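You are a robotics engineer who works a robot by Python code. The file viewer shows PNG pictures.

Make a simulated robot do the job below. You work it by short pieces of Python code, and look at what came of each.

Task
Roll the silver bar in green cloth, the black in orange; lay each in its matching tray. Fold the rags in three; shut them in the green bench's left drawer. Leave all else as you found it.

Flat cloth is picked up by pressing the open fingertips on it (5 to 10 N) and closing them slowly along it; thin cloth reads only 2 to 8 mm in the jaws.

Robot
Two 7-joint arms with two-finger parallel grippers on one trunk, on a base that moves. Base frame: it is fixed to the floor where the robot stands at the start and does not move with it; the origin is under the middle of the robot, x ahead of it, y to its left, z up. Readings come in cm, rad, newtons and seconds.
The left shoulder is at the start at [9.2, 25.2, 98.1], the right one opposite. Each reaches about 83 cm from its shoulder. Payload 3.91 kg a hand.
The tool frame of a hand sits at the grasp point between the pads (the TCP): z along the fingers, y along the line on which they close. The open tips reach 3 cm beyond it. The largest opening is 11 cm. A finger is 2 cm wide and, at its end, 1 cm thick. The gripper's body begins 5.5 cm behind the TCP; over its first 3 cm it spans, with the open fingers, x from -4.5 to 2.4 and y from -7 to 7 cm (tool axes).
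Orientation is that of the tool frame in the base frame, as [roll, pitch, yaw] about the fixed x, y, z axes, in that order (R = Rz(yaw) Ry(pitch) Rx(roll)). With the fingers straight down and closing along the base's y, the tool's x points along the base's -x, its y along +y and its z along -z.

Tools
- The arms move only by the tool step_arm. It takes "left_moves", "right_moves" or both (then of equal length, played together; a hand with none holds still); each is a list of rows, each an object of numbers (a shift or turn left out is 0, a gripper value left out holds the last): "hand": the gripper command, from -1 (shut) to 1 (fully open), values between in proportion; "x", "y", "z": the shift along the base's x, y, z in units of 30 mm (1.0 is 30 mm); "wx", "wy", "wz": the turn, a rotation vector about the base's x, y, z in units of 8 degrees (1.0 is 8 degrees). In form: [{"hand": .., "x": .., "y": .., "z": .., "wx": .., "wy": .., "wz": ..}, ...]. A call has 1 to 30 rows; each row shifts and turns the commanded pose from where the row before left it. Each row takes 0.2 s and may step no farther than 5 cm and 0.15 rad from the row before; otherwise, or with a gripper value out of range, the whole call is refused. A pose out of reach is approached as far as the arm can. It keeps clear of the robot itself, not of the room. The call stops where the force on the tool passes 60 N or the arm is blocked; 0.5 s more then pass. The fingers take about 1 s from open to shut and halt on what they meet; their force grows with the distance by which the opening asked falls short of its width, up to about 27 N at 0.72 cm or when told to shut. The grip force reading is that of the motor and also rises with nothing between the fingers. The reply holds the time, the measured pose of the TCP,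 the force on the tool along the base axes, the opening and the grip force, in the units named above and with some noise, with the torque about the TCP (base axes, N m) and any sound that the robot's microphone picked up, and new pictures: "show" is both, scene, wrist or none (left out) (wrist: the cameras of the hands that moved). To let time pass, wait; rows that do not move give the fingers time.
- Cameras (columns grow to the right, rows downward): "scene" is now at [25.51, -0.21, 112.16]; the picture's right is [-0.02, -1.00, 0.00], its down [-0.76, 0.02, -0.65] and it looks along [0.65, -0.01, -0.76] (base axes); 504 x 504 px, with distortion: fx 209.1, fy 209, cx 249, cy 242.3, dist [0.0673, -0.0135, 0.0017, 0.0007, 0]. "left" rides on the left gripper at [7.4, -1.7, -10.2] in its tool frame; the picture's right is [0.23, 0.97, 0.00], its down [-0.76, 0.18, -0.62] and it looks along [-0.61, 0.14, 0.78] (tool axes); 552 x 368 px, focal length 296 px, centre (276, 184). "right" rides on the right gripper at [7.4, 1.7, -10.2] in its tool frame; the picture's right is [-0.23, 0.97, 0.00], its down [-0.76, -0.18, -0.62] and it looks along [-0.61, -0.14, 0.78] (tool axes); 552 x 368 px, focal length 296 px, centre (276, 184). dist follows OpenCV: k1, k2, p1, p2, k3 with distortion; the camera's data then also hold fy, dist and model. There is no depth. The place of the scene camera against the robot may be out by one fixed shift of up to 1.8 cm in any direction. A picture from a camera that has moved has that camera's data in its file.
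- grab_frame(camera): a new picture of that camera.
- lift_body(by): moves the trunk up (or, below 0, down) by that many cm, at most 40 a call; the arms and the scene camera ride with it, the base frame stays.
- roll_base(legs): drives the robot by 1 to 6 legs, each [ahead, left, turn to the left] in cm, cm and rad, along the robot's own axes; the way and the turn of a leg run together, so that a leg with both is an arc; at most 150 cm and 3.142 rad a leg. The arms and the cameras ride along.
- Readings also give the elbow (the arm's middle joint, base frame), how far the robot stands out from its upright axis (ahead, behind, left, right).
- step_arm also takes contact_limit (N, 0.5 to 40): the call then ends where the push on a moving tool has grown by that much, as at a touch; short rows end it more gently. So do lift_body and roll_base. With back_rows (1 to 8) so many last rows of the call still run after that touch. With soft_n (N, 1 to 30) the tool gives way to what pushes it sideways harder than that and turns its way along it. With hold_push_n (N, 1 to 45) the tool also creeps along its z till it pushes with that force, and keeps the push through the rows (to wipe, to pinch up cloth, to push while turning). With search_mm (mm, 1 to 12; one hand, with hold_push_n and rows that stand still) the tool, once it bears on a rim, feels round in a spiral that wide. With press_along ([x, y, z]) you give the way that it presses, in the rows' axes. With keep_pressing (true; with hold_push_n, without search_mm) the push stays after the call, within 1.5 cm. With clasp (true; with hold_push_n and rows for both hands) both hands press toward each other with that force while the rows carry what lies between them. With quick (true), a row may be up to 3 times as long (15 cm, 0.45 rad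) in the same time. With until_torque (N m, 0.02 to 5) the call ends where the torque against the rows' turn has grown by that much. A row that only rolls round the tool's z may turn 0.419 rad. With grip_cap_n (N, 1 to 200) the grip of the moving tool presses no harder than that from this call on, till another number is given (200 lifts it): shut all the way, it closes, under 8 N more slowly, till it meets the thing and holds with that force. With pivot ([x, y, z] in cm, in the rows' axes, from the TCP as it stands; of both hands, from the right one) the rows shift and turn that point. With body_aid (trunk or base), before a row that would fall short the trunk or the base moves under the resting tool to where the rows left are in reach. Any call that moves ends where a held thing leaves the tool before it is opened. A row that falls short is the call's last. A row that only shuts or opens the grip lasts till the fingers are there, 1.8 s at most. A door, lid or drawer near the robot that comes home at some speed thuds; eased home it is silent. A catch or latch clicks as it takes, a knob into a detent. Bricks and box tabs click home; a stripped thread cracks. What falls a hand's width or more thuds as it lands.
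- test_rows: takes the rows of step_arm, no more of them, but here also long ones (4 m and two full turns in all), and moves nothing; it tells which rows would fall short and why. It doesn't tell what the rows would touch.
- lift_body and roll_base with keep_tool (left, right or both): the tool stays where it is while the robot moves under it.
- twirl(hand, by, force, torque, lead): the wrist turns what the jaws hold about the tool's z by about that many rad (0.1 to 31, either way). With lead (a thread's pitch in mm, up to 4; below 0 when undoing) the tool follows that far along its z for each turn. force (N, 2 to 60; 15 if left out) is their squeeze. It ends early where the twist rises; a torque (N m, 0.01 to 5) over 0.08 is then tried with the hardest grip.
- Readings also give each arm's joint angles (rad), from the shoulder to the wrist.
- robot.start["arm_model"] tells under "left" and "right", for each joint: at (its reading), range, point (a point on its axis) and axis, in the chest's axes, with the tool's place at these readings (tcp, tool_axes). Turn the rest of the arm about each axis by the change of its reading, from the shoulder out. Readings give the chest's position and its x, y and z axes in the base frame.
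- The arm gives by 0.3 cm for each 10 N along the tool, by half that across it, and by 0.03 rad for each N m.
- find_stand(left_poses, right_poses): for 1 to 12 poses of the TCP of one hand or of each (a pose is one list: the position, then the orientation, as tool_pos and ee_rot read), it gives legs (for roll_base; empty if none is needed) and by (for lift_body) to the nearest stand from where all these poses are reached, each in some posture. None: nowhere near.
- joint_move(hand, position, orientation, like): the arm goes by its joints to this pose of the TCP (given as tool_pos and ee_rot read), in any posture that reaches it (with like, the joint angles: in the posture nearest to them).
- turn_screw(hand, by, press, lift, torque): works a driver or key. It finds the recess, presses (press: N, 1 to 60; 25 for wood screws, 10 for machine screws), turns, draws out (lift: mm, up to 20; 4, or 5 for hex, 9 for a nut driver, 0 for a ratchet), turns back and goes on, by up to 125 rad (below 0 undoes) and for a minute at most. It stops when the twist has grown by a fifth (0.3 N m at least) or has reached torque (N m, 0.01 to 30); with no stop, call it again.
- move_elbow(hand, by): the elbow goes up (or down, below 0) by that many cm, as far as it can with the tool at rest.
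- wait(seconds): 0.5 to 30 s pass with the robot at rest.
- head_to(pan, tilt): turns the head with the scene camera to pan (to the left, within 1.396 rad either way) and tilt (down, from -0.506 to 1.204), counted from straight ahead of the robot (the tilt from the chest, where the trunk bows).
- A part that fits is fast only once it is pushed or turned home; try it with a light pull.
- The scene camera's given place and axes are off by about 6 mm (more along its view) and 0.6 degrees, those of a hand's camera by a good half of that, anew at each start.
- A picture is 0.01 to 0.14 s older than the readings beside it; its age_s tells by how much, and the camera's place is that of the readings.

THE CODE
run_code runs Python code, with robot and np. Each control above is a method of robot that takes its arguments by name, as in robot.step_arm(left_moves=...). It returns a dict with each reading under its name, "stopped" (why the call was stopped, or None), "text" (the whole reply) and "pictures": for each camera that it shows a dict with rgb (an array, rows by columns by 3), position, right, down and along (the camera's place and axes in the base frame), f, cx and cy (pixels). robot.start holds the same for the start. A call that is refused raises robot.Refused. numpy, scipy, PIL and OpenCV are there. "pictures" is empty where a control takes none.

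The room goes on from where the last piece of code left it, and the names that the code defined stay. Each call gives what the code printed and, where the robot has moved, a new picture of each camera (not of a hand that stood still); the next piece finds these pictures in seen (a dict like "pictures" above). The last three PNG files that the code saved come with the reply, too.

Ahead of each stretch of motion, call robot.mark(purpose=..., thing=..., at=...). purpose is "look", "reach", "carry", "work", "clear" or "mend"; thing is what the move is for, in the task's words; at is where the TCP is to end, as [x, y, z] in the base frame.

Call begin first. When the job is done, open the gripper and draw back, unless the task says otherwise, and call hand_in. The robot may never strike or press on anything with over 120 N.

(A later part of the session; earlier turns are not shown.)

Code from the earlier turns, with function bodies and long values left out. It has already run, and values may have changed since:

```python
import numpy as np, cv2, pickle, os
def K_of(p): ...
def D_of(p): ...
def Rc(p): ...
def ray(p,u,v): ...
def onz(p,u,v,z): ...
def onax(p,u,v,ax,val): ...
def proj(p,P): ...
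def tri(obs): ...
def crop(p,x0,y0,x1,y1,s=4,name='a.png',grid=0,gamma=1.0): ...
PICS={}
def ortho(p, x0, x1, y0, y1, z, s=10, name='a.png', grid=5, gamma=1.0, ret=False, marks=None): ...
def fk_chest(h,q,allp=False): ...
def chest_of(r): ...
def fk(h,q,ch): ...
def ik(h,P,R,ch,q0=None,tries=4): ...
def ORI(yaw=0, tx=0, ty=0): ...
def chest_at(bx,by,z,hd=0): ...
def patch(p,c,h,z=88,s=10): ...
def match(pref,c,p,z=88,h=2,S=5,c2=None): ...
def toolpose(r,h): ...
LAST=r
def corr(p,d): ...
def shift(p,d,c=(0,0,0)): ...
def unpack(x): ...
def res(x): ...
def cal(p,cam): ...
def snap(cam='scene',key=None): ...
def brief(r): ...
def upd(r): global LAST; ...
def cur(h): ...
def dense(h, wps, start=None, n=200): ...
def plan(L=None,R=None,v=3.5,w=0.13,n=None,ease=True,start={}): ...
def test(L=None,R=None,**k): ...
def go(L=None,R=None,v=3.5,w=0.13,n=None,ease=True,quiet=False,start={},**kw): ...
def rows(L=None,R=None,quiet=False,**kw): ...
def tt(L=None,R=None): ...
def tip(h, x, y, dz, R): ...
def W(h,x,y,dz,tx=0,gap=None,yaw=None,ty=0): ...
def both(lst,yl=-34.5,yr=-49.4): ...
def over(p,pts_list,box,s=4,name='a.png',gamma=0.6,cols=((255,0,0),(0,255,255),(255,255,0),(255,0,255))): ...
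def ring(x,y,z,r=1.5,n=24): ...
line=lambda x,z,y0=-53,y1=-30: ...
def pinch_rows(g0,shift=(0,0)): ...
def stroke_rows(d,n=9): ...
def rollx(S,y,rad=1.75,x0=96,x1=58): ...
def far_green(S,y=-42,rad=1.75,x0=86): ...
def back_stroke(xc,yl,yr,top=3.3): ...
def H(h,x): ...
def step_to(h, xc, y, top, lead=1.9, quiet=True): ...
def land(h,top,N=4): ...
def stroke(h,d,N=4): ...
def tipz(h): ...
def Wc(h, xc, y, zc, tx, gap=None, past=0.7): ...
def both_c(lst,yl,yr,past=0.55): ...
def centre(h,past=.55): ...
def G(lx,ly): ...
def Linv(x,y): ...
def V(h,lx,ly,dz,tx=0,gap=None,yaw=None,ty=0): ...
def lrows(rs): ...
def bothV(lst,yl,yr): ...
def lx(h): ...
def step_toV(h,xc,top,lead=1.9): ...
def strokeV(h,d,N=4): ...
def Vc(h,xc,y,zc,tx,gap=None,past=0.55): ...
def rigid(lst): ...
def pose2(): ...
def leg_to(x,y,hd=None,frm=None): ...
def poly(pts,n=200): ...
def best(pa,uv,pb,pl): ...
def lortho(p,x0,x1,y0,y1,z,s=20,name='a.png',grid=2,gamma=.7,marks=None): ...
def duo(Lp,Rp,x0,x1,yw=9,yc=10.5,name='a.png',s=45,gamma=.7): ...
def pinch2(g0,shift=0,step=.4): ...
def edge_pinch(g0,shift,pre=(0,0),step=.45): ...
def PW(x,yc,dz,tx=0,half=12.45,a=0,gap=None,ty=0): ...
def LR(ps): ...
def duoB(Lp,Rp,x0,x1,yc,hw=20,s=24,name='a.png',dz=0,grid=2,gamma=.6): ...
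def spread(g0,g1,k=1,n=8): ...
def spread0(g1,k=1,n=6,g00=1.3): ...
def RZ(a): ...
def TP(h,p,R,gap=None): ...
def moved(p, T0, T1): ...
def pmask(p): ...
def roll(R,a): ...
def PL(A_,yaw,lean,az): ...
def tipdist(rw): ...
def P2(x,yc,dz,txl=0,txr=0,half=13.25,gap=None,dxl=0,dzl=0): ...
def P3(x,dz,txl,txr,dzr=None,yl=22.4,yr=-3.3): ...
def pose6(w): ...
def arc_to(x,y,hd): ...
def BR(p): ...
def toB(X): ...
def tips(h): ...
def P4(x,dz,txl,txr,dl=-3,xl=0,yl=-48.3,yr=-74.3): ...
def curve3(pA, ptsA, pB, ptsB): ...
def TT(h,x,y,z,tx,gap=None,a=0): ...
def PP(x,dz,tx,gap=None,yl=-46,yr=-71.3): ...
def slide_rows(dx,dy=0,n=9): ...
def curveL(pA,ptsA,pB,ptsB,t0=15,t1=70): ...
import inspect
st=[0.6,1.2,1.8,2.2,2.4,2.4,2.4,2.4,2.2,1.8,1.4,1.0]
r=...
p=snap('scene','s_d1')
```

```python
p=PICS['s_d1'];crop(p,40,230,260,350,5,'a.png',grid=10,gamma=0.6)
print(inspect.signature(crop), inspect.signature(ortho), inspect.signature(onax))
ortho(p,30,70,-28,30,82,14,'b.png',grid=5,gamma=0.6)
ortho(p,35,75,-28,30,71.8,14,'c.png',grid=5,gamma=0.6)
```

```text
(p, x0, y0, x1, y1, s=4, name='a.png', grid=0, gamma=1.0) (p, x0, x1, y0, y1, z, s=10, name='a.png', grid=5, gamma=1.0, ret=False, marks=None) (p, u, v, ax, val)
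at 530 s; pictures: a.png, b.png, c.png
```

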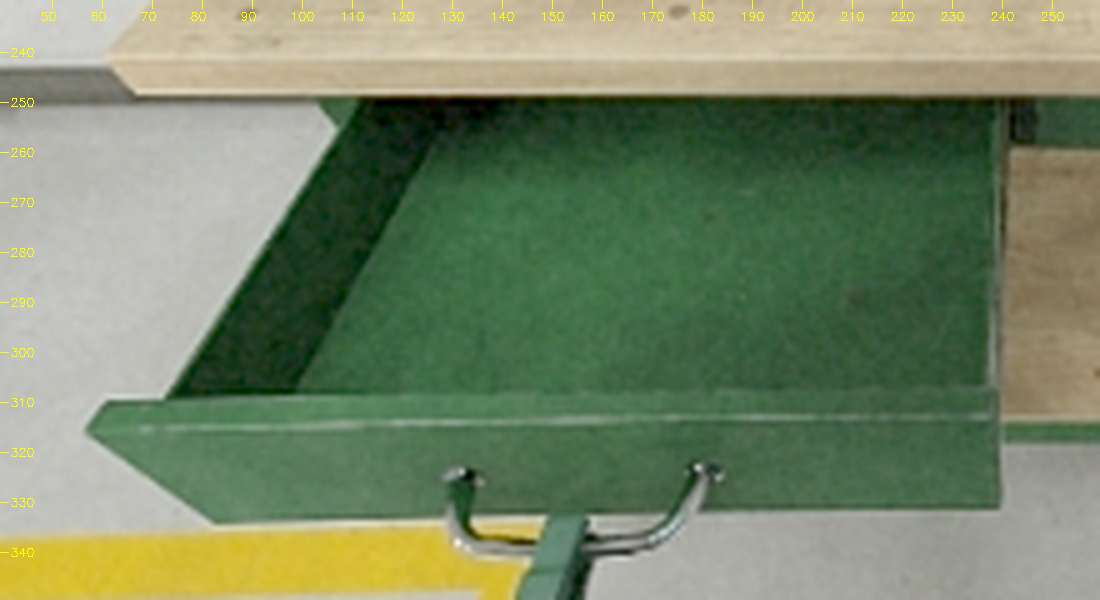

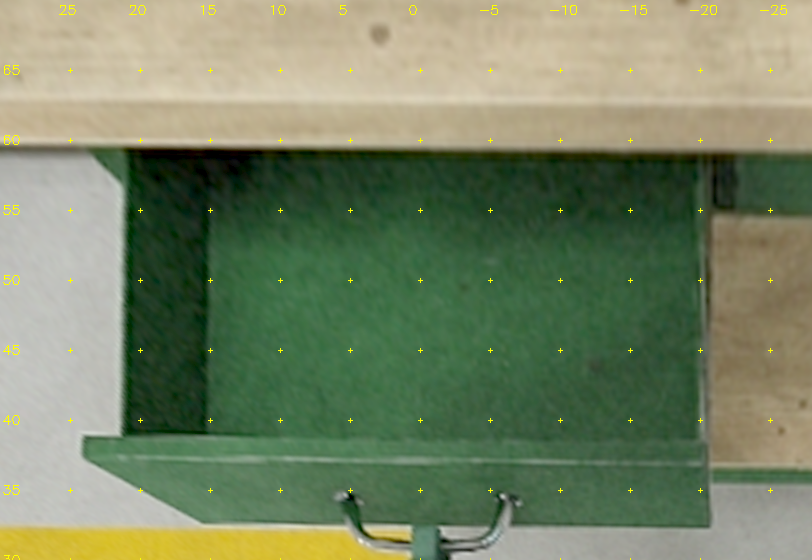

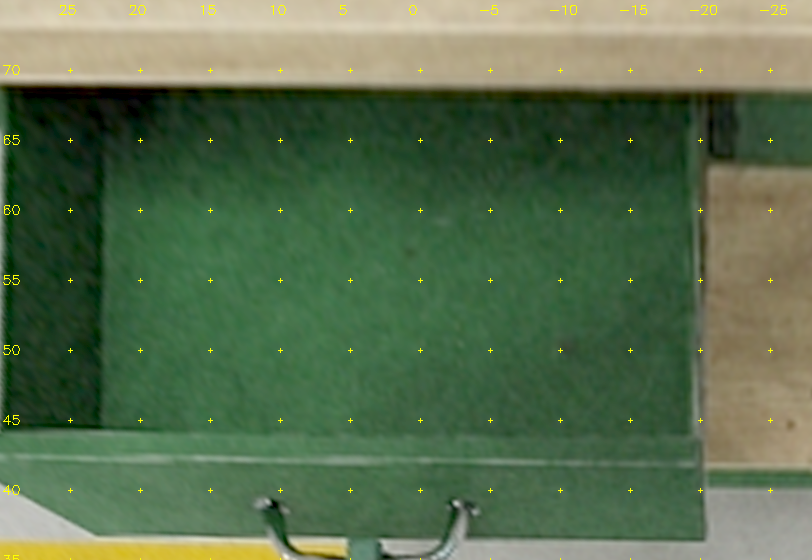

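```python
p=PICS['s_d1'];print(p['position'])
for xf in (36.4,37):
    print(xf,[np.round(onax(p,u,v,0,xf),1) for u,v in [(57,315.7),(239.5,312.7),(83,334),(239.5,331),(131.5,324.7),(180.7,323.7)]])
print('handle bar',[np.round(onax(p,u,v,0,32.7),1) for u,v in [(143,339.3),(163,339)]])
for z in (82,81,80,79):
    print(z,'inner top of front',[np.round(onz(p,u,v,z),1) for u,v in [(61,310),(239,306.7)]],'left wall top',[np.round(onz(p,u,v,z),1) for u,v in [(72.5,309),(111.5,249.5)]],'right wall',[np.round(onz(p,u,v,z),1) for u,v in [(237,305),(238.3,252)]])
for z in (71.3,72,73,74):
    print(z,'floor/left wall',[np.round(onz(p,u,v,z),1) for u,v in [(99,307),(126.7,258)]])
crop(p,220,240,260,335,10,'a.png',grid=5,gamma=0.6)
crop(p,50,240,140,340,10,'b.png',grid=5,gamma=0.5)
```

```text
[ 11.99 -22.5  133.15]
36.4 [array([36.4, 22.3, 83.8]), array([ 36.4, -20.7,  83. ]), array([36.4, 22.3, 72.8]), array([ 36.4, -20.4,  71.9]), array([36.4,  7.8, 77.6]), array([36.4, -4.9, 77.3])]
37 [array([37. , 23.4, 82.6]), array([ 37. , -20.6,  81.8]), array([37. , 23.4, 71.3]), array([ 37. , -20.3,  70.4]), array([37. ,  8.5, 76.2]), array([37. , -4.4, 76. ])]
handle bar [array([32.7,  3.6, 77.4]), array([32.7, -1.3, 77.2])]
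82 inner top of front [array([38.8, 23.9, 82. ]), array([ 38.5, -20.5,  82. ])] left wall top [array([39. , 21.3, 82. ]), array([59.2, 21. , 82. ])] right wall [array([ 39. , -19.9,  82. ]), array([ 57.7, -19.8,  82. ])]
81 inner top of front [array([39.3, 24.8, 81. ]), array([ 39.1, -20.4,  81. ])] left wall top [array([39.5, 22.2, 81. ]), array([60.1, 21.8, 81. ])] right wall [array([ 39.6, -19.9,  81. ]), array([ 58.6, -19.8,  81. ])]
80 inner top of front [array([39.8, 25.8, 80. ]), array([ 39.6, -20.4,  80. ])] left wall top [array([40. , 23.1, 80. ]), array([61. , 22.7, 80. ])] right wall [array([ 40.1, -19.8,  80. ]), array([ 59.5, -19.7,  80. ])]
79 inner top of front [array([40.3, 26.7, 79. ]), array([ 40.1, -20.4,  79. ])] left wall top [array([40.5, 23.9, 79. ]), array([62. , 23.5, 79. ])] right wall [array([ 40.6, -19.8,  79. ]), array([ 60.4, -19.7,  79. ])]
71.3 floor/left wall [array([45. , 23.1, 71.3]), array([64.6, 22.7, 71.3])]
72 floor/left wall [array([44.6, 22.6, 72. ]), array([64. , 22.2, 72. ])]
73 floor/left wall [array([44.1, 21.8, 73. ]), array([63.2, 21.4, 73. ])]
74 floor/left wall [array([43.5, 21.1, 74. ]), array([62.3, 20.7, 74. ])]
at 530 s; pictures: a.png, b.png
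```

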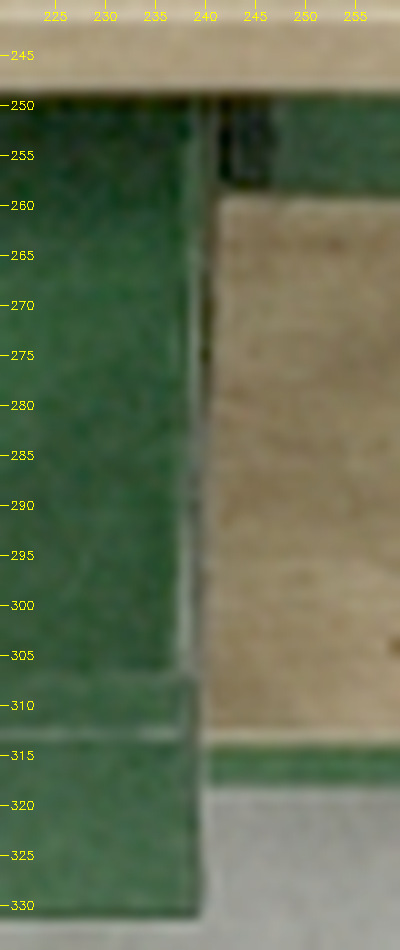

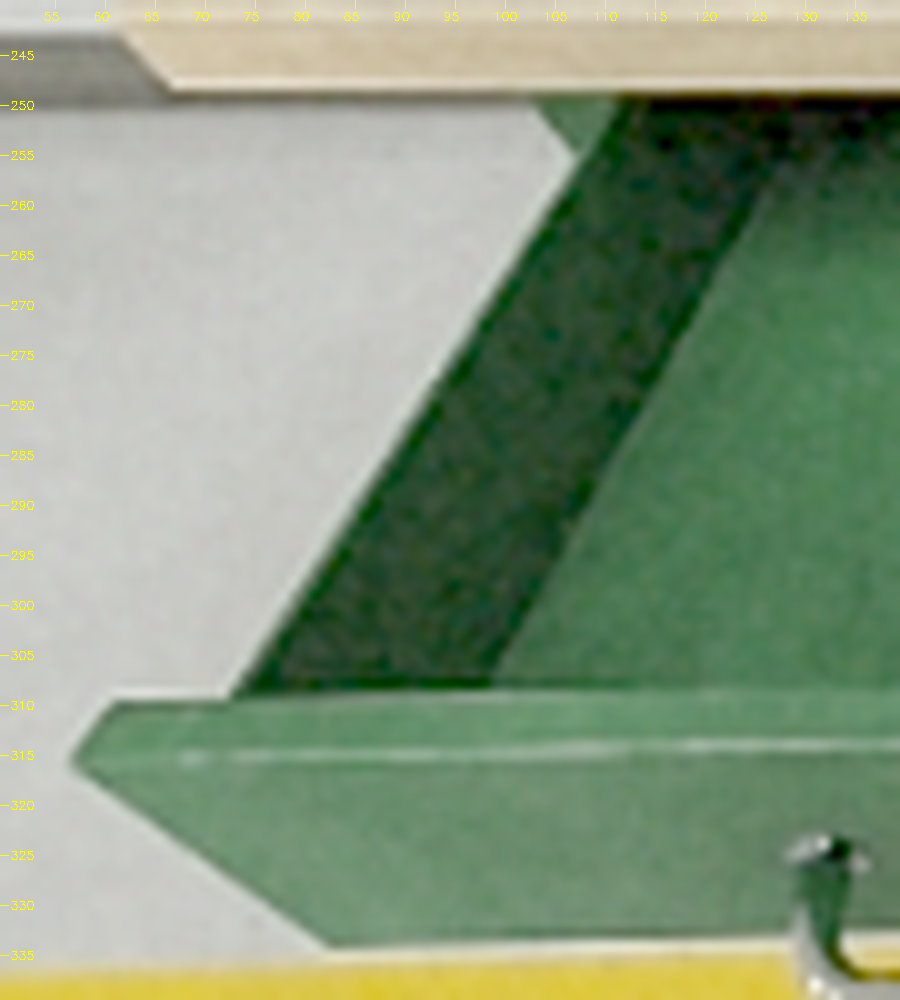

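```python
print(robot.start['arm_model']['left'])
tt(L=[(np.array([24.,1.7,76.13]),cur('left')[1],0)])
```

```text
{'at': [2.67821, 0.75259, -1.66661, 1.63921, 1.9258, -1.77099, 0.90076], 'range': [[-1.15192, 2.96706], [-0.40143, 2.56563], [-2.56563, 2.56563], [0.03491, 2.51327], [-2.86234, 2.86234], [-2.00713, 2.00713], [-3.00197, 3.00197]], 'point': [[2.0, 18.2, 0.0], [2.0, 25.2, 0.0], [5.26, 32.02, 6.52], [14.03, 45.77, 23.43], [18.68, 40.08, 30.61], [26.34, 23.97, 41.47], [29.63, 23.98, 37.07]], 'axis': [[0.0, -1.0, 0.0], [-0.8946, 0.0, 0.4469], [-0.3262, -0.6836, -0.6529], [0.8612, 0.0699, -0.5034], [-0.3666, 0.7715, -0.52], [-0.6295, -0.6172, -0.472], [-0.5985, -0.0023, 0.8011]], 'slides': [False, False, False, False, False, False, False], 'tcp': [37.71, 24.01, 26.25], 'tool_axes': [[-0.8011, 0.0047, -0.5985], [0.0024, 1.0, 0.0047], [0.5985, 0.0023, -0.8011]]}
2 rows: every row is in reach
at 530 s; pictures: scene
```

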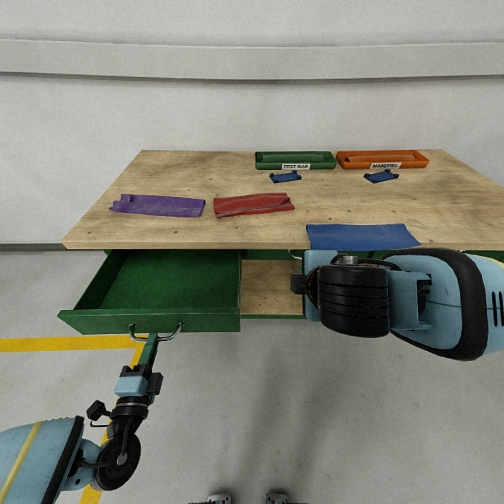

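```python
qR=np.array(LAST['right_joint angles']);
def chk(bx,by,z,poses,h='right',q0=None):
    q=qR if q0 is None else q0;out=[]
    for nm,ps in poses:
        e,q1=ik(h,ps[0],ps[1],chest_at(bx,by,z),q,tries=2)
        out.append('%s:%.1f/el%.2f'%(nm,e,q1[3]))
    return ' '.join(out)
for bx in (2,6,10,14):
  for z in (119.5,):
    poses=[('over',TT('right',58.3,-9.7,86,64)),('lift',TT('right',56,-9.7,97,50)),('start',TT('right',56,-9.7,84,45)),('lay',TT('right',47.5,-9.7,72.8,30)),('out',TT('right',45,-9.7,80,25)),
           ('red30',TT('right',77.5,-17,86.5,30)),('red0',TT('right',77.5,-17,86.5,0)),('red15',TT('right',77.5,-17,86.5,15))]
    print(bx,z,chk(bx,1.3,z,poses))
```

```text
2 119.5 over:0.0/el1.90 lift:0.0/el2.12 start:0.0/el1.92 lay:0.0/el1.87 out:0.0/el2.08 red30:0.0/el0.72 red0:6.8/el0.19 red15:2.2/el0.19
6 119.5 over:0.0/el2.02 lift:0.0/el2.25 start:0.0/el2.05 lay:0.0/el1.98 out:0.0/el2.19 red30:0.0/el1.07 red0:3.4/el0.19 red15:0.0/el0.61
10 119.5 over:0.0/el2.13 lift:0.0/el2.37 start:0.0/el2.16 lay:0.0/el2.08 out:0.0/el2.29 red30:0.0/el1.32 red0:0.1/el0.19 red15:0.0/el1.01
14 119.5 over:0.0/el2.22 lift:0.0/el2.49 start:0.0/el2.27 lay:0.0/el2.16 out:0.0/el2.38 red30:0.0/el1.53 red0:0.0/el0.88 red15:0.0/el1.27
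at 530 s; pictures: none, as the robot has not moved
```

```python
robot.mark(purpose='work',thing="green bench's left drawer: pull it open",at=[25.2,1.9,76.1])
r=rows(L=[dict(x=-0.5,y=0.016,z=-0.003) for s in range(13)],contact_limit=8)
```

```text
t=533.2 stopped=None
 l pos[25.18, 1.8, 76.11] rot[1.613, 0.0, 1.583] F[3.6, 5.8, -3.7] gap 1.11 gf 26.8
 r pos[36.61, -34.6, 96.92] rot[-2.445, -0.004, -1.585] F[0.2, 0.6, -0.3] gap 3.10 gf 0.0
  left joints allow a turn about the tool's z of: [3.665, -2.443]
at 533 s; pictures: scene, left
```

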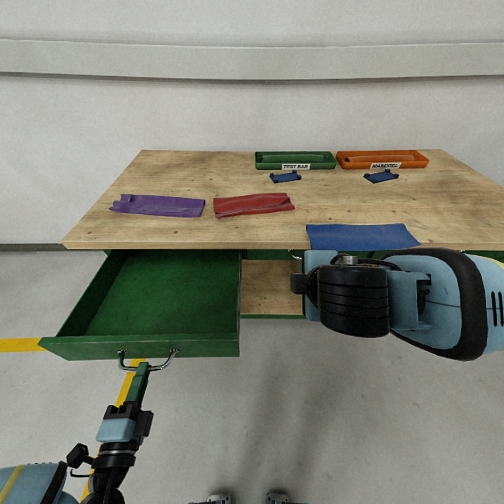

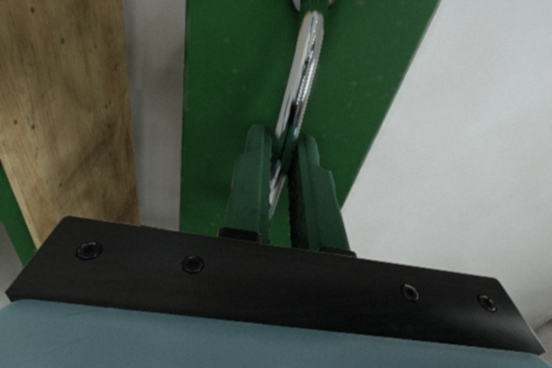

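```python
Lp=[TT('left',24.2,1.8,76.4,87,3.6),TT('left',23.8,0.5,81,82,3.4),TT('left',28,-3,88.5,72,3.4),TT('left',38.1,-11.1,91,64,3.4)]
Rp=[TT('right',38.1,-33.1,91,64,3.4)]
t=tt(L=Lp,R=Rp)
print(tips('left'),tips('right'))
```

```text
8 rows: left hand would fall short: row 5 (row 5: joint 4 at its end (1 is at the shoulder); short by 0.6 cm and 0.017 rad; another posture of the arm reaches the last pose; with body_aid the robot looks for a place from which the rows are in reach)
[28.18  1.84 75.98] [ 38.53 -34.64  94.62]
at 533 s; pictures: scene
```

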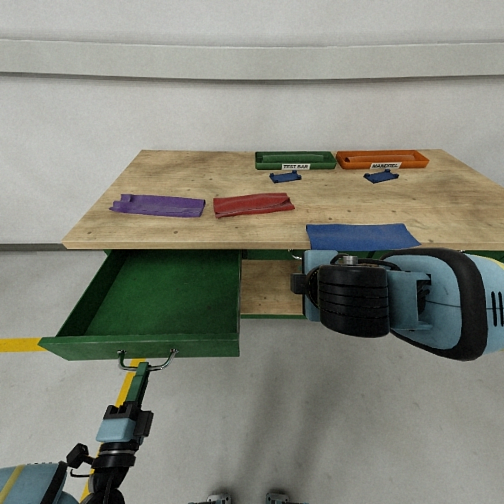

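```python
Lp=[TT('left',24.4,1.8,76.4,87,3.6),TT('left',24.6,2.0,80.5,82,3.4),TT('left',28.5,1.5,85.5,75,3.4),TT('left',34,-3,88,68,3.4),TT('left',38.6,-11.1,90,64,3.4)]
Rp=[TT('right',38.6,-33.1,90,64,3.4)]
t=tt(L=Lp,R=Rp)
if 'every row' in t:
    robot.mark(purpose='clear',thing="left drawer's handle: let go",at=[24.4,1.8,80])
    rows(L=[dict(gap=3.6)],quiet=True)
    robot.mark(purpose='reach',thing='blue rag',at=[49.8,-47.4,91.3])
    r=go(L=Lp,R=Rp)
    if not r['stopped']:
        r=upd(robot.roll_base(legs=[leg_to(7,-58.4,0)]));brief(r);print(pose2())
```

```text
8 rows: every row is in reach
t=538.0 stopped=None
 l pos[35.78, -11.33, 91.57] rot[2.032, 0.002, 1.572] F[-0.2, 0.6, -0.2] gap 3.32 gf 0.0
 r pos[35.89, -33.12, 91.35] rot[-2.026, 0.002, -1.569] F[0.4, 0.3, -0.2] gap 3.40 gf 0.0
  left joints allow a turn about the tool's z of: [4.014, -4.014]
  right joints allow a turn about the tool's z of: [4.014, -4.014]
t=542.0 stopped=None
 l pos[49.79, -47.1, 91.54] rot[2.032, 0.002, 1.583] F[-0.3, 0.1, 0.1] gap 3.32 gf 0.1
 r pos[50.19, -68.88, 91.37] rot[-2.027, 0.002, -1.558] F[0.2, 0.5, -0.4] gap 3.40 gf 0.1
[  7.78 -58.72   0.  ]
at 542 s; pictures: scene, right, left
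```

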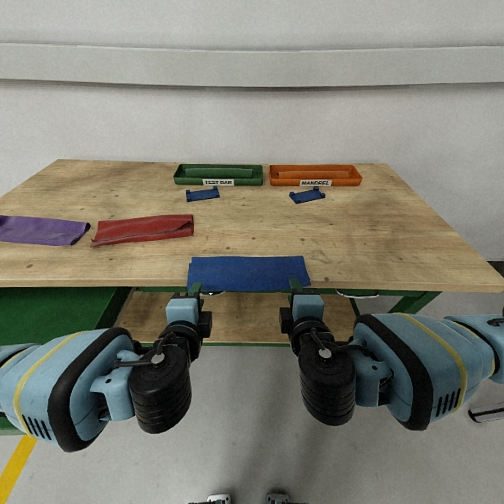

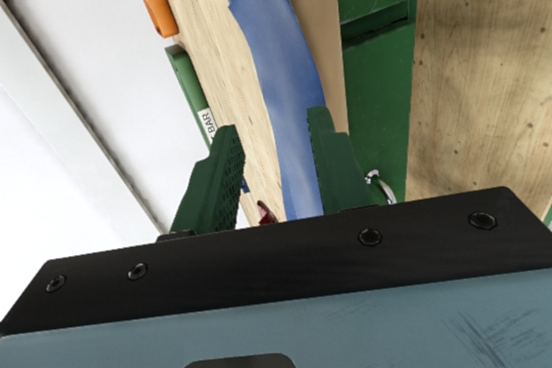

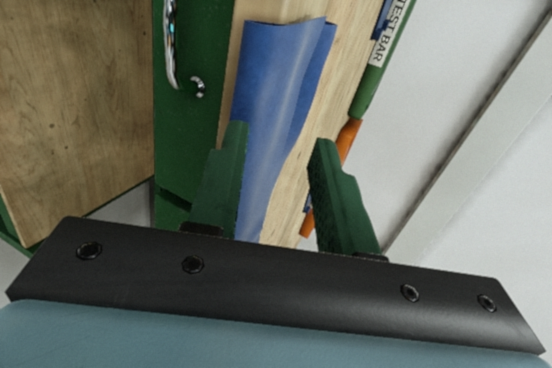

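```python
pS=snap('scene','s_b0');pL=snap('left','l_b0');pR=snap('right','r_b0')
crop(pS,170,240,330,310,7,'a.png',grid=10)
crop(pL,180,0,380,250,4,'b.png',grid=20)
crop(pR,190,0,390,250,4,'c.png',grid=20)
```

```text
at 542 s; pictures: a.png, b.png, c.png
```

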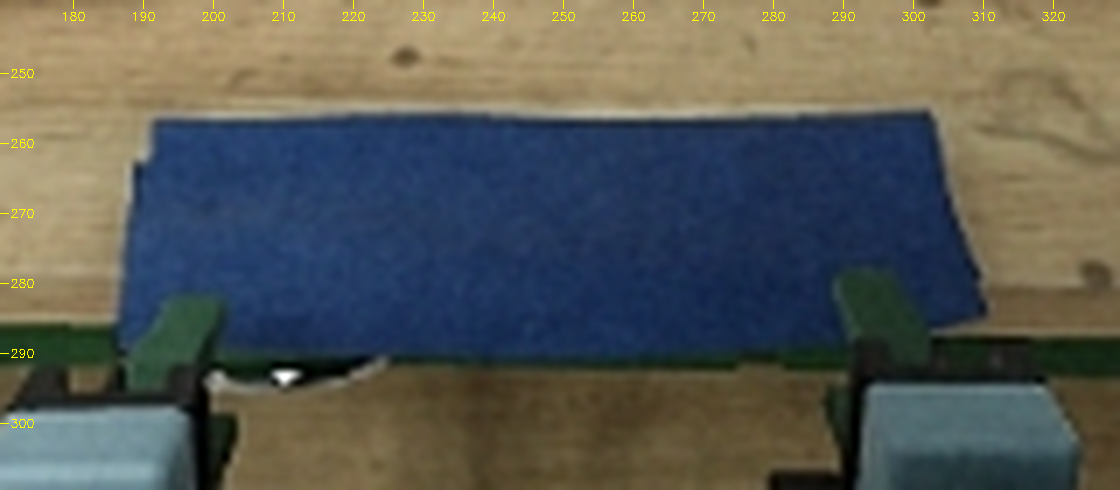

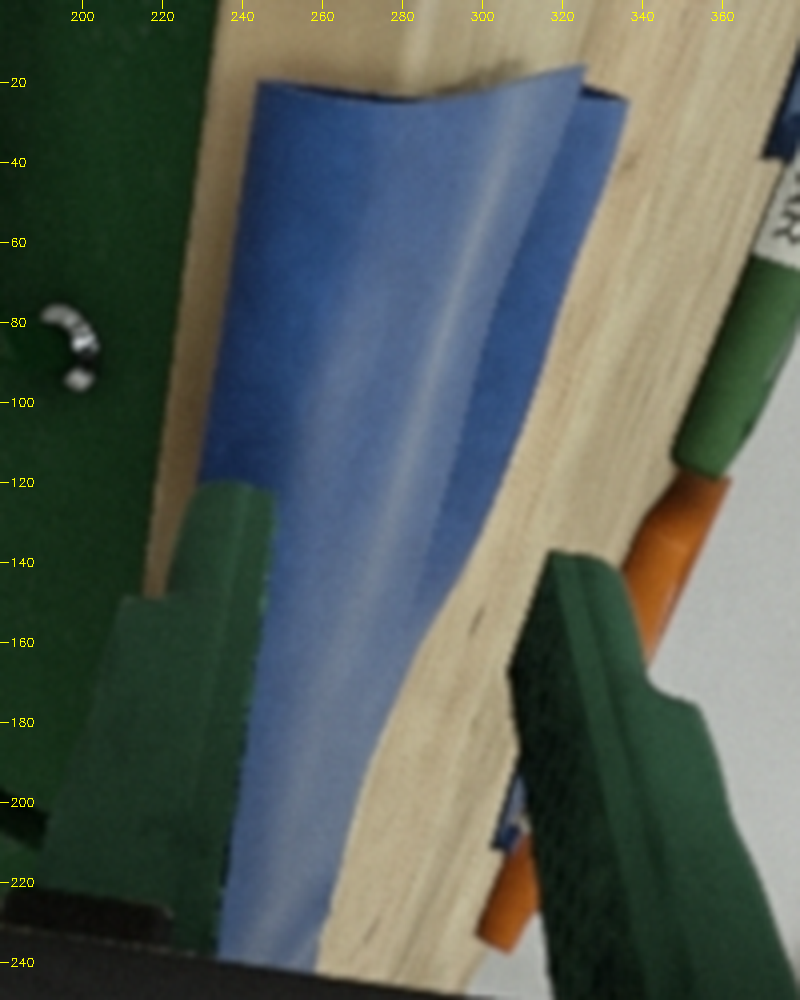

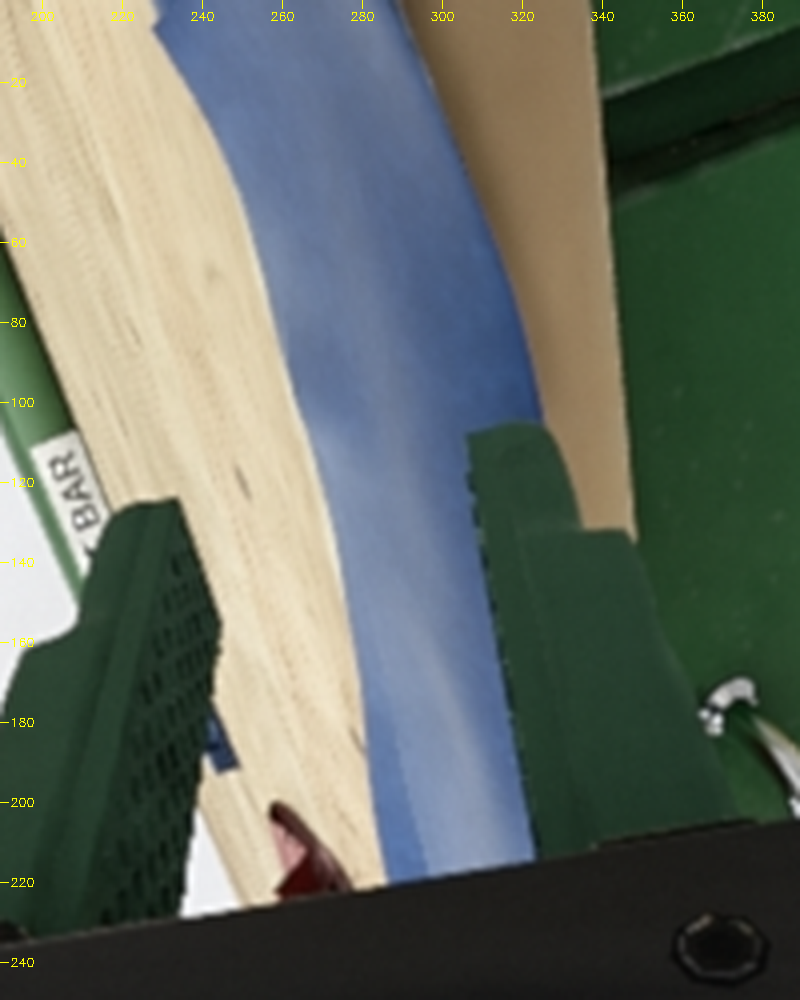

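```python
print(tri([(pS,186.3,290),(pL,244,19.5)]))
print(tri([(pS,188.7,263),(pL,325.5,16)]),tri([(pS,191.3,256.7),(pL,336.5,25)]))
A=[(186,290),(205,289.5),(240,290.3),(270,290.3),(288,289),(302,286.5),(310.5,284.5)]
print(curve3(pS,A,pR,[(290,1),(300,25),(310,50),(320,78),(325,103)]))
print(curve3(pS,A,pL,[(243,25),(239,60),(234,90),(229.5,118)]))
B=[(150,285.5),(170,285.7),(325,287.6),(350,287.7)]
print('bench lower edge',curve3(pS,B,pR,[(337.5,1),(343,70),(348,133)]),curve3(pS,B,pL,[(234.5,1),(225,75),(216,147)]))
print([onz(pS,u,v,86.1).round(2) for u,v in[(175,278.8),(320,280.5)]],[onz(pS,u,v,86).round(2) for u,v in[(310.5,284.5),(302.7,255.3)]])
```

```text
(array([ 55.4 , -42.72,  85.63]), [array([0.1, 0.1]), array([ 0.7, -0.5])])
(array([ 62.62, -42.2 ,  87.75]), [array([-0.1, -0.1]), array([-0.4,  0.4])]) (array([ 64.43, -42.68,  88.27]), [array([0., 0.]), array([ 0., -0.])])
[[ 56.4  -73.55  86.32]
 [ 56.23 -72.34  86.05]
 [ 56.11 -70.94  85.74]
 [ 55.92 -69.23  85.45]
 [ 55.77 -67.62  85.42]]
[[ 55.51 -43.05  85.52]
 [ 55.49 -44.87  85.62]
 [ 55.58 -46.72  85.55]
 [ 55.57 -48.63  85.55]]
bench lower edge [[ 58.76 -72.29  81.79]
 [ 58.77 -67.85  81.81]
 [ 58.78 -62.48  81.84]] [[ 58.23 -42.51  83.15]
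 [ 58.06 -47.07  83.28]
 [ 57.86 -52.91  83.46]]
[array([ 58.56, -39.13,  86.1 ]), array([ 58.17, -77.71,  86.1 ])] [array([ 56.96, -74.98,  86.  ]), array([ 67.05, -74.79,  86.  ])]
at 542 s; pictures: none, as the robot has not moved
```

```python
def OV(x,z,tx,gap,yl,yr,dzr=-0.2,dxr=0.1): return TT('left',x,yl,z,tx,gap),TT('right',x+dxr,yr,z+dzr,tx,gap)
def LR2(l): return dict(L=[a for a,b in l],R=[b for a,b in l])
yl,yr=-47.7,-69.7
P=LR2([OV(53.6,87.0,64,4.0,yl,yr),OV(55.3,85.9,64,4.0,yl,yr),OV(58.05,86.0,64,3.8,yl,yr)])
if 'every row' in tt(**P):
    robot.mark(purpose='reach',thing='blue rag: its overhanging fold',at=list(P['L'][-1][0]))
    r=go(**P,v=2.2)
pL=snap('left','l_b1');pR=snap('right','r_b1')
crop(pL,160,40,400,250,4,'b.png');crop(pR,160,30,400,240,4,'c.png')
```

```text
2 rows: every row is in reach
t=543.6 stopped=None
 l pos[55.42, -47.66, 87.33] rot[2.023, 0.002, 1.573] F[-0.1, 0.1, -0.4] gap 3.81 gf 0.0
 r pos[55.48, -69.7, 87.15] rot[-2.027, 0.0, -1.569] F[0.3, 0.2, -0.3] gap 3.81 gf 0.1
  left joints allow a turn about the tool's z of: [4.014, -4.014]
  right joints allow a turn about the tool's z of: [4.014, -4.014]
at 544 s; pictures: scene, right, left, b.png, c.png
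```

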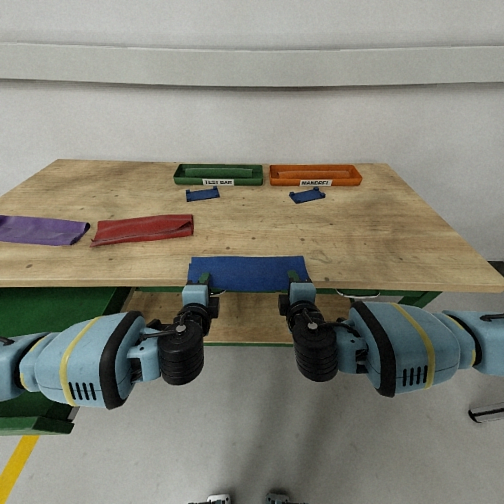

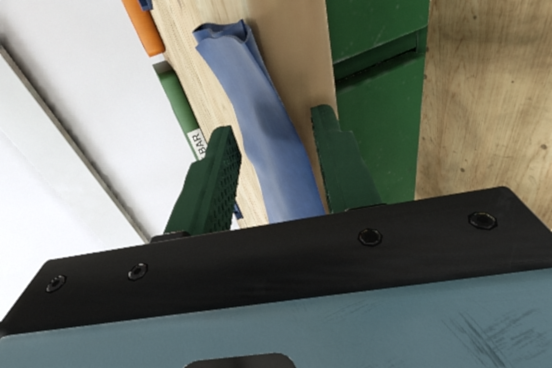

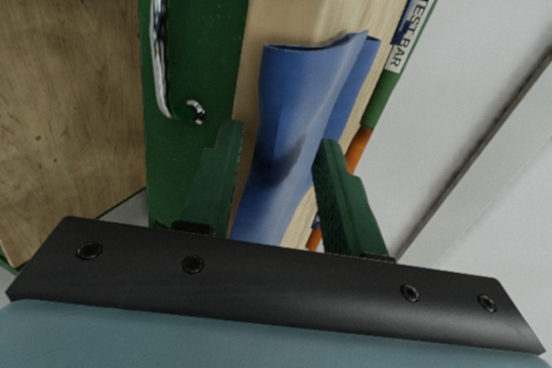

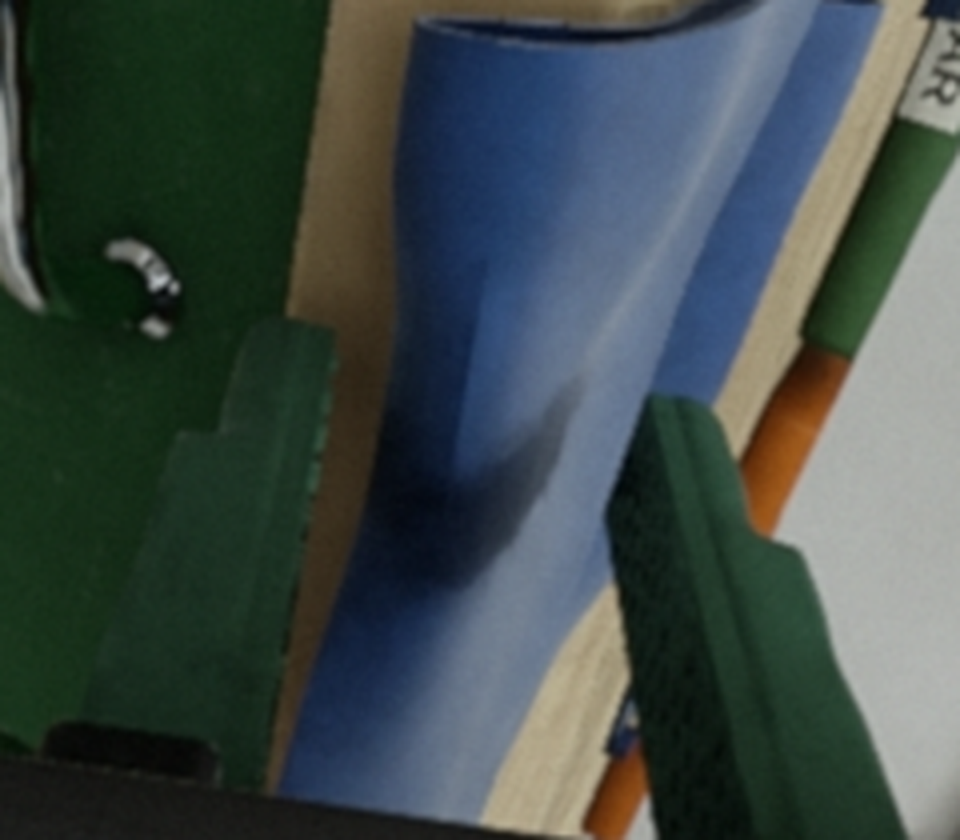

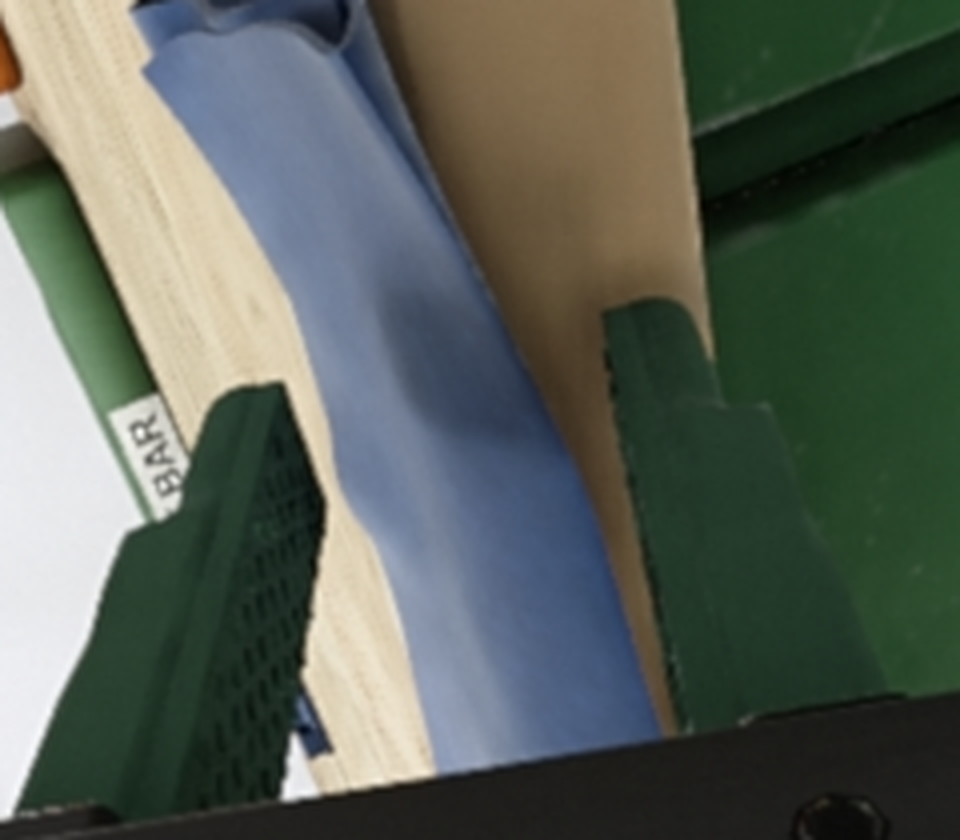

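```python
robot.mark(purpose='reach',thing='blue rag: grip its fold',at=[55.6,-47.7,87.8])
g=[dict(gap=2.7,z=0.2,x=0.1),dict(gap=1.7,z=0.3,x=0.15),dict(gap=0)]
r=rows(L=g,R=g)
pL=snap('left','l_b2');pR=snap('right','r_b2')
crop(pL,160,20,400,250,4,'b.png');crop(pR,160,10,400,240,4,'c.png')
```

```text
t=544.9 stopped=None
 l pos[55.58, -47.68, 87.88] rot[2.019, 0.0, 1.571] F[0.1, 0.1, 2.0] gap 0.81 gf 19.1
 r pos[55.67, -69.7, 87.66] rot[-2.027, 0.0, -1.569] F[0.5, 0.9, -0.3] gap 0.30 gf 27.2
  left joints allow a turn about the tool's z of: [4.014, -4.014]
  right joints allow a turn about the tool's z of: [4.014, -4.014]
at 545 s; pictures: scene, right, left, b.png, c.png
```

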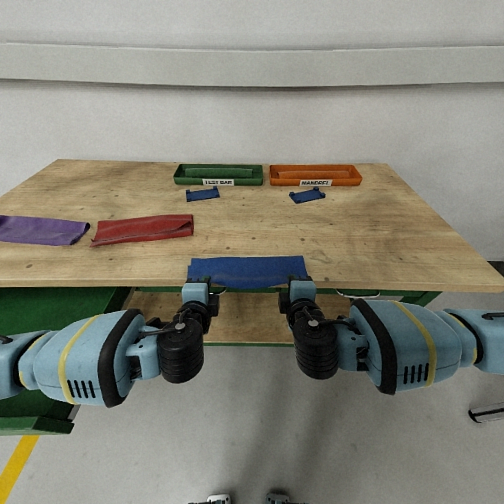

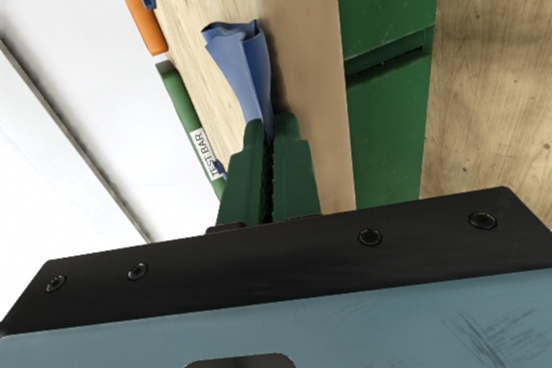

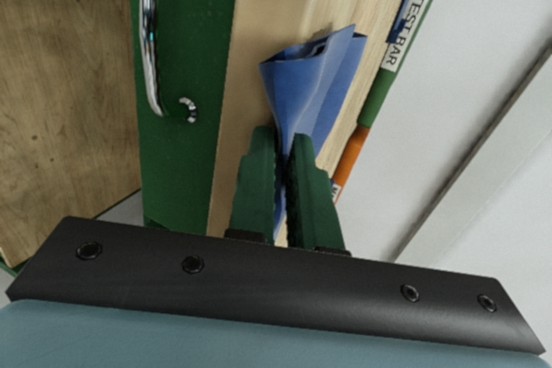

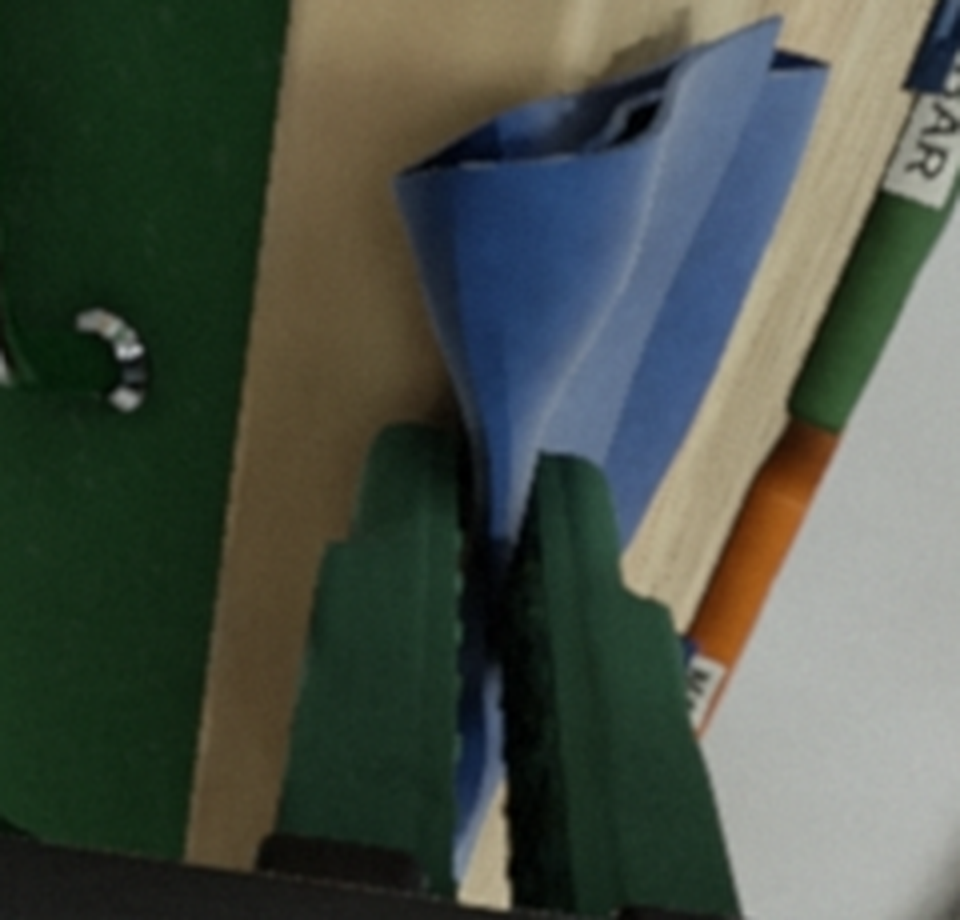

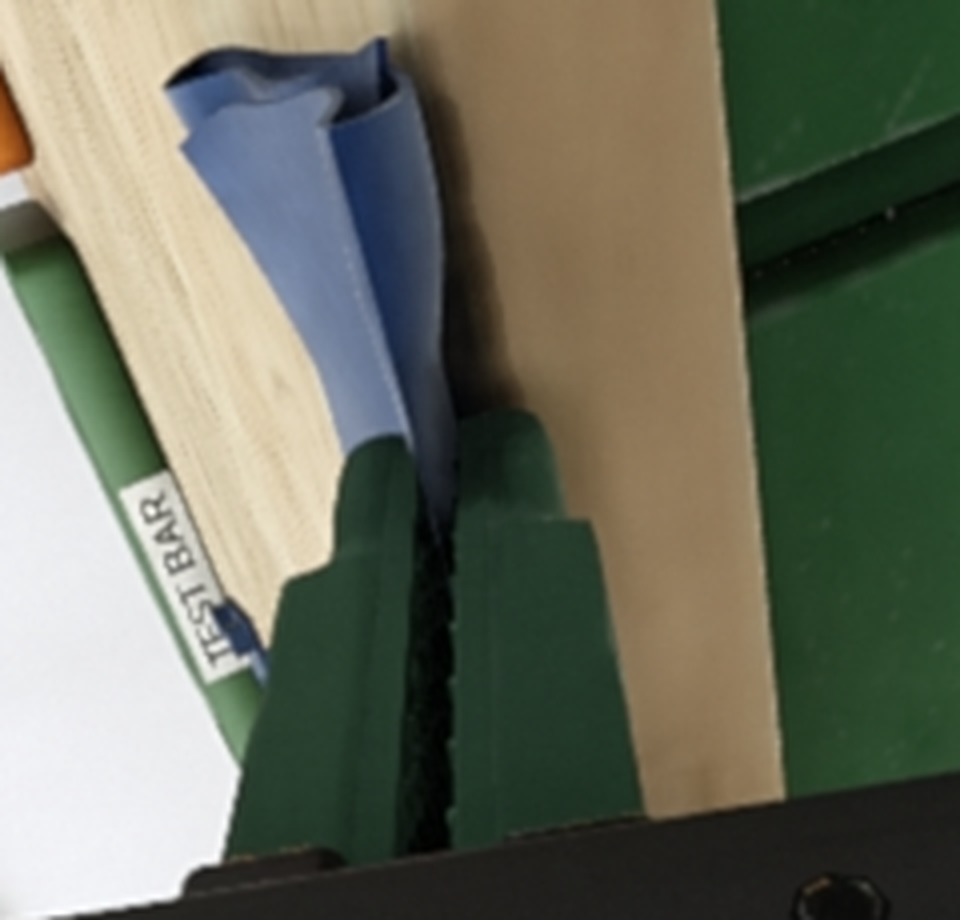

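```python
P=LR2([OV(58.2,88,64,0,yl,yr),OV(57.8,92,62,0,yl,yr),OV(57.2,96.5,58,0,yl,yr)])
if 'every row' in tt(**P):
    robot.mark(purpose='carry',thing='blue rag',at=list(P['L'][-1][0]))
    r=go(**P,v=1.8)
pL=snap('left','l_b3');pR=snap('right','r_b3');pS=snap('scene','s_b3')
crop(pS,150,200,350,330,5,'a.png')
```

```text
3 rows: every row is in reach
t=547.0 stopped=None
 l pos[54.64, -47.72, 98.01] rot[2.129, -0.004, 1.574] F[-0.1, 0.2, -0.2] gap 0.78 gf 18.9
 r pos[54.78, -69.69, 97.88] rot[-2.129, 0.0, -1.571] F[0.3, 0.5, -0.8] gap 0.30 gf 27.1
  left joints allow a turn about the tool's z of: [4.014, -3.491]
  right joints allow a turn about the tool's z of: [4.189, -4.014]
at 547 s; pictures: scene, right, left, a.png
```

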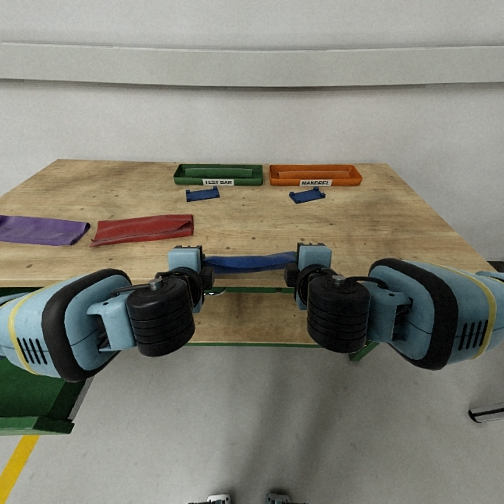

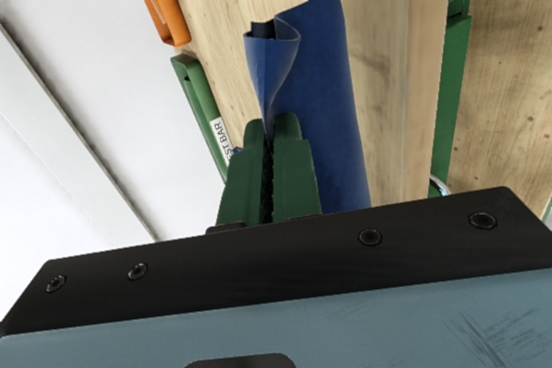

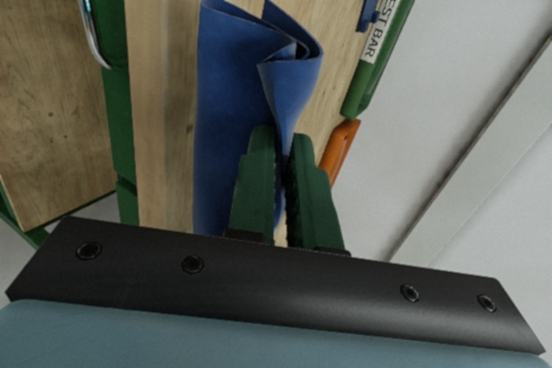

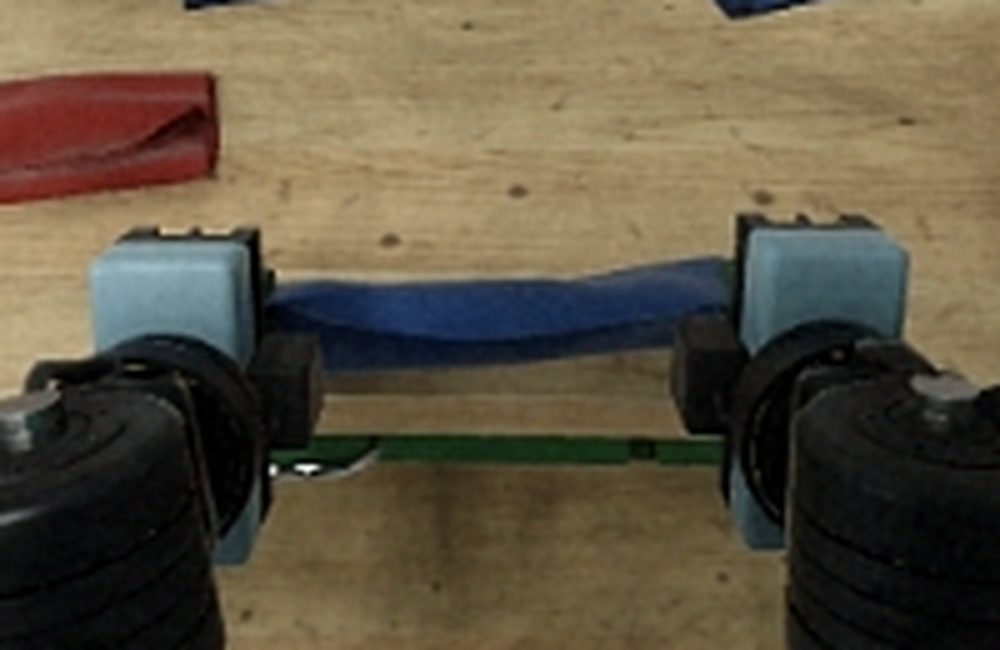

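```python
robot.mark(purpose='carry',thing='blue rag to the left drawer',at=[53,12.3,98])
r=upd(robot.roll_base(legs=[leg_to(6,1.3,0)]));brief(r);print(pose2(),tips('left'),tips('right'))
pL=snap('left','l_b4');pR=snap('right','r_b4');pS=snap('scene','s_b4')
crop(pS,100,180,400,480,3,'a.png',grid=20)
```

```text
t=553.1 stopped=None
 l pos[52.75, 12.44, 98.07] rot[2.134, -0.002, 1.578] F[-0.3, 0.0, -0.3] gap 0.78 gf 19.2
 r pos[52.98, -9.46, 97.88] rot[-2.128, 0.0, -1.567] F[0.3, 0.5, -0.7] gap 0.30 gf 27.1
[5.5  1.08 0.  ] [55.29 12.46 96.47] [55.53 -9.45 96.29]
at 553 s; pictures: scene, right, left, a.png
```

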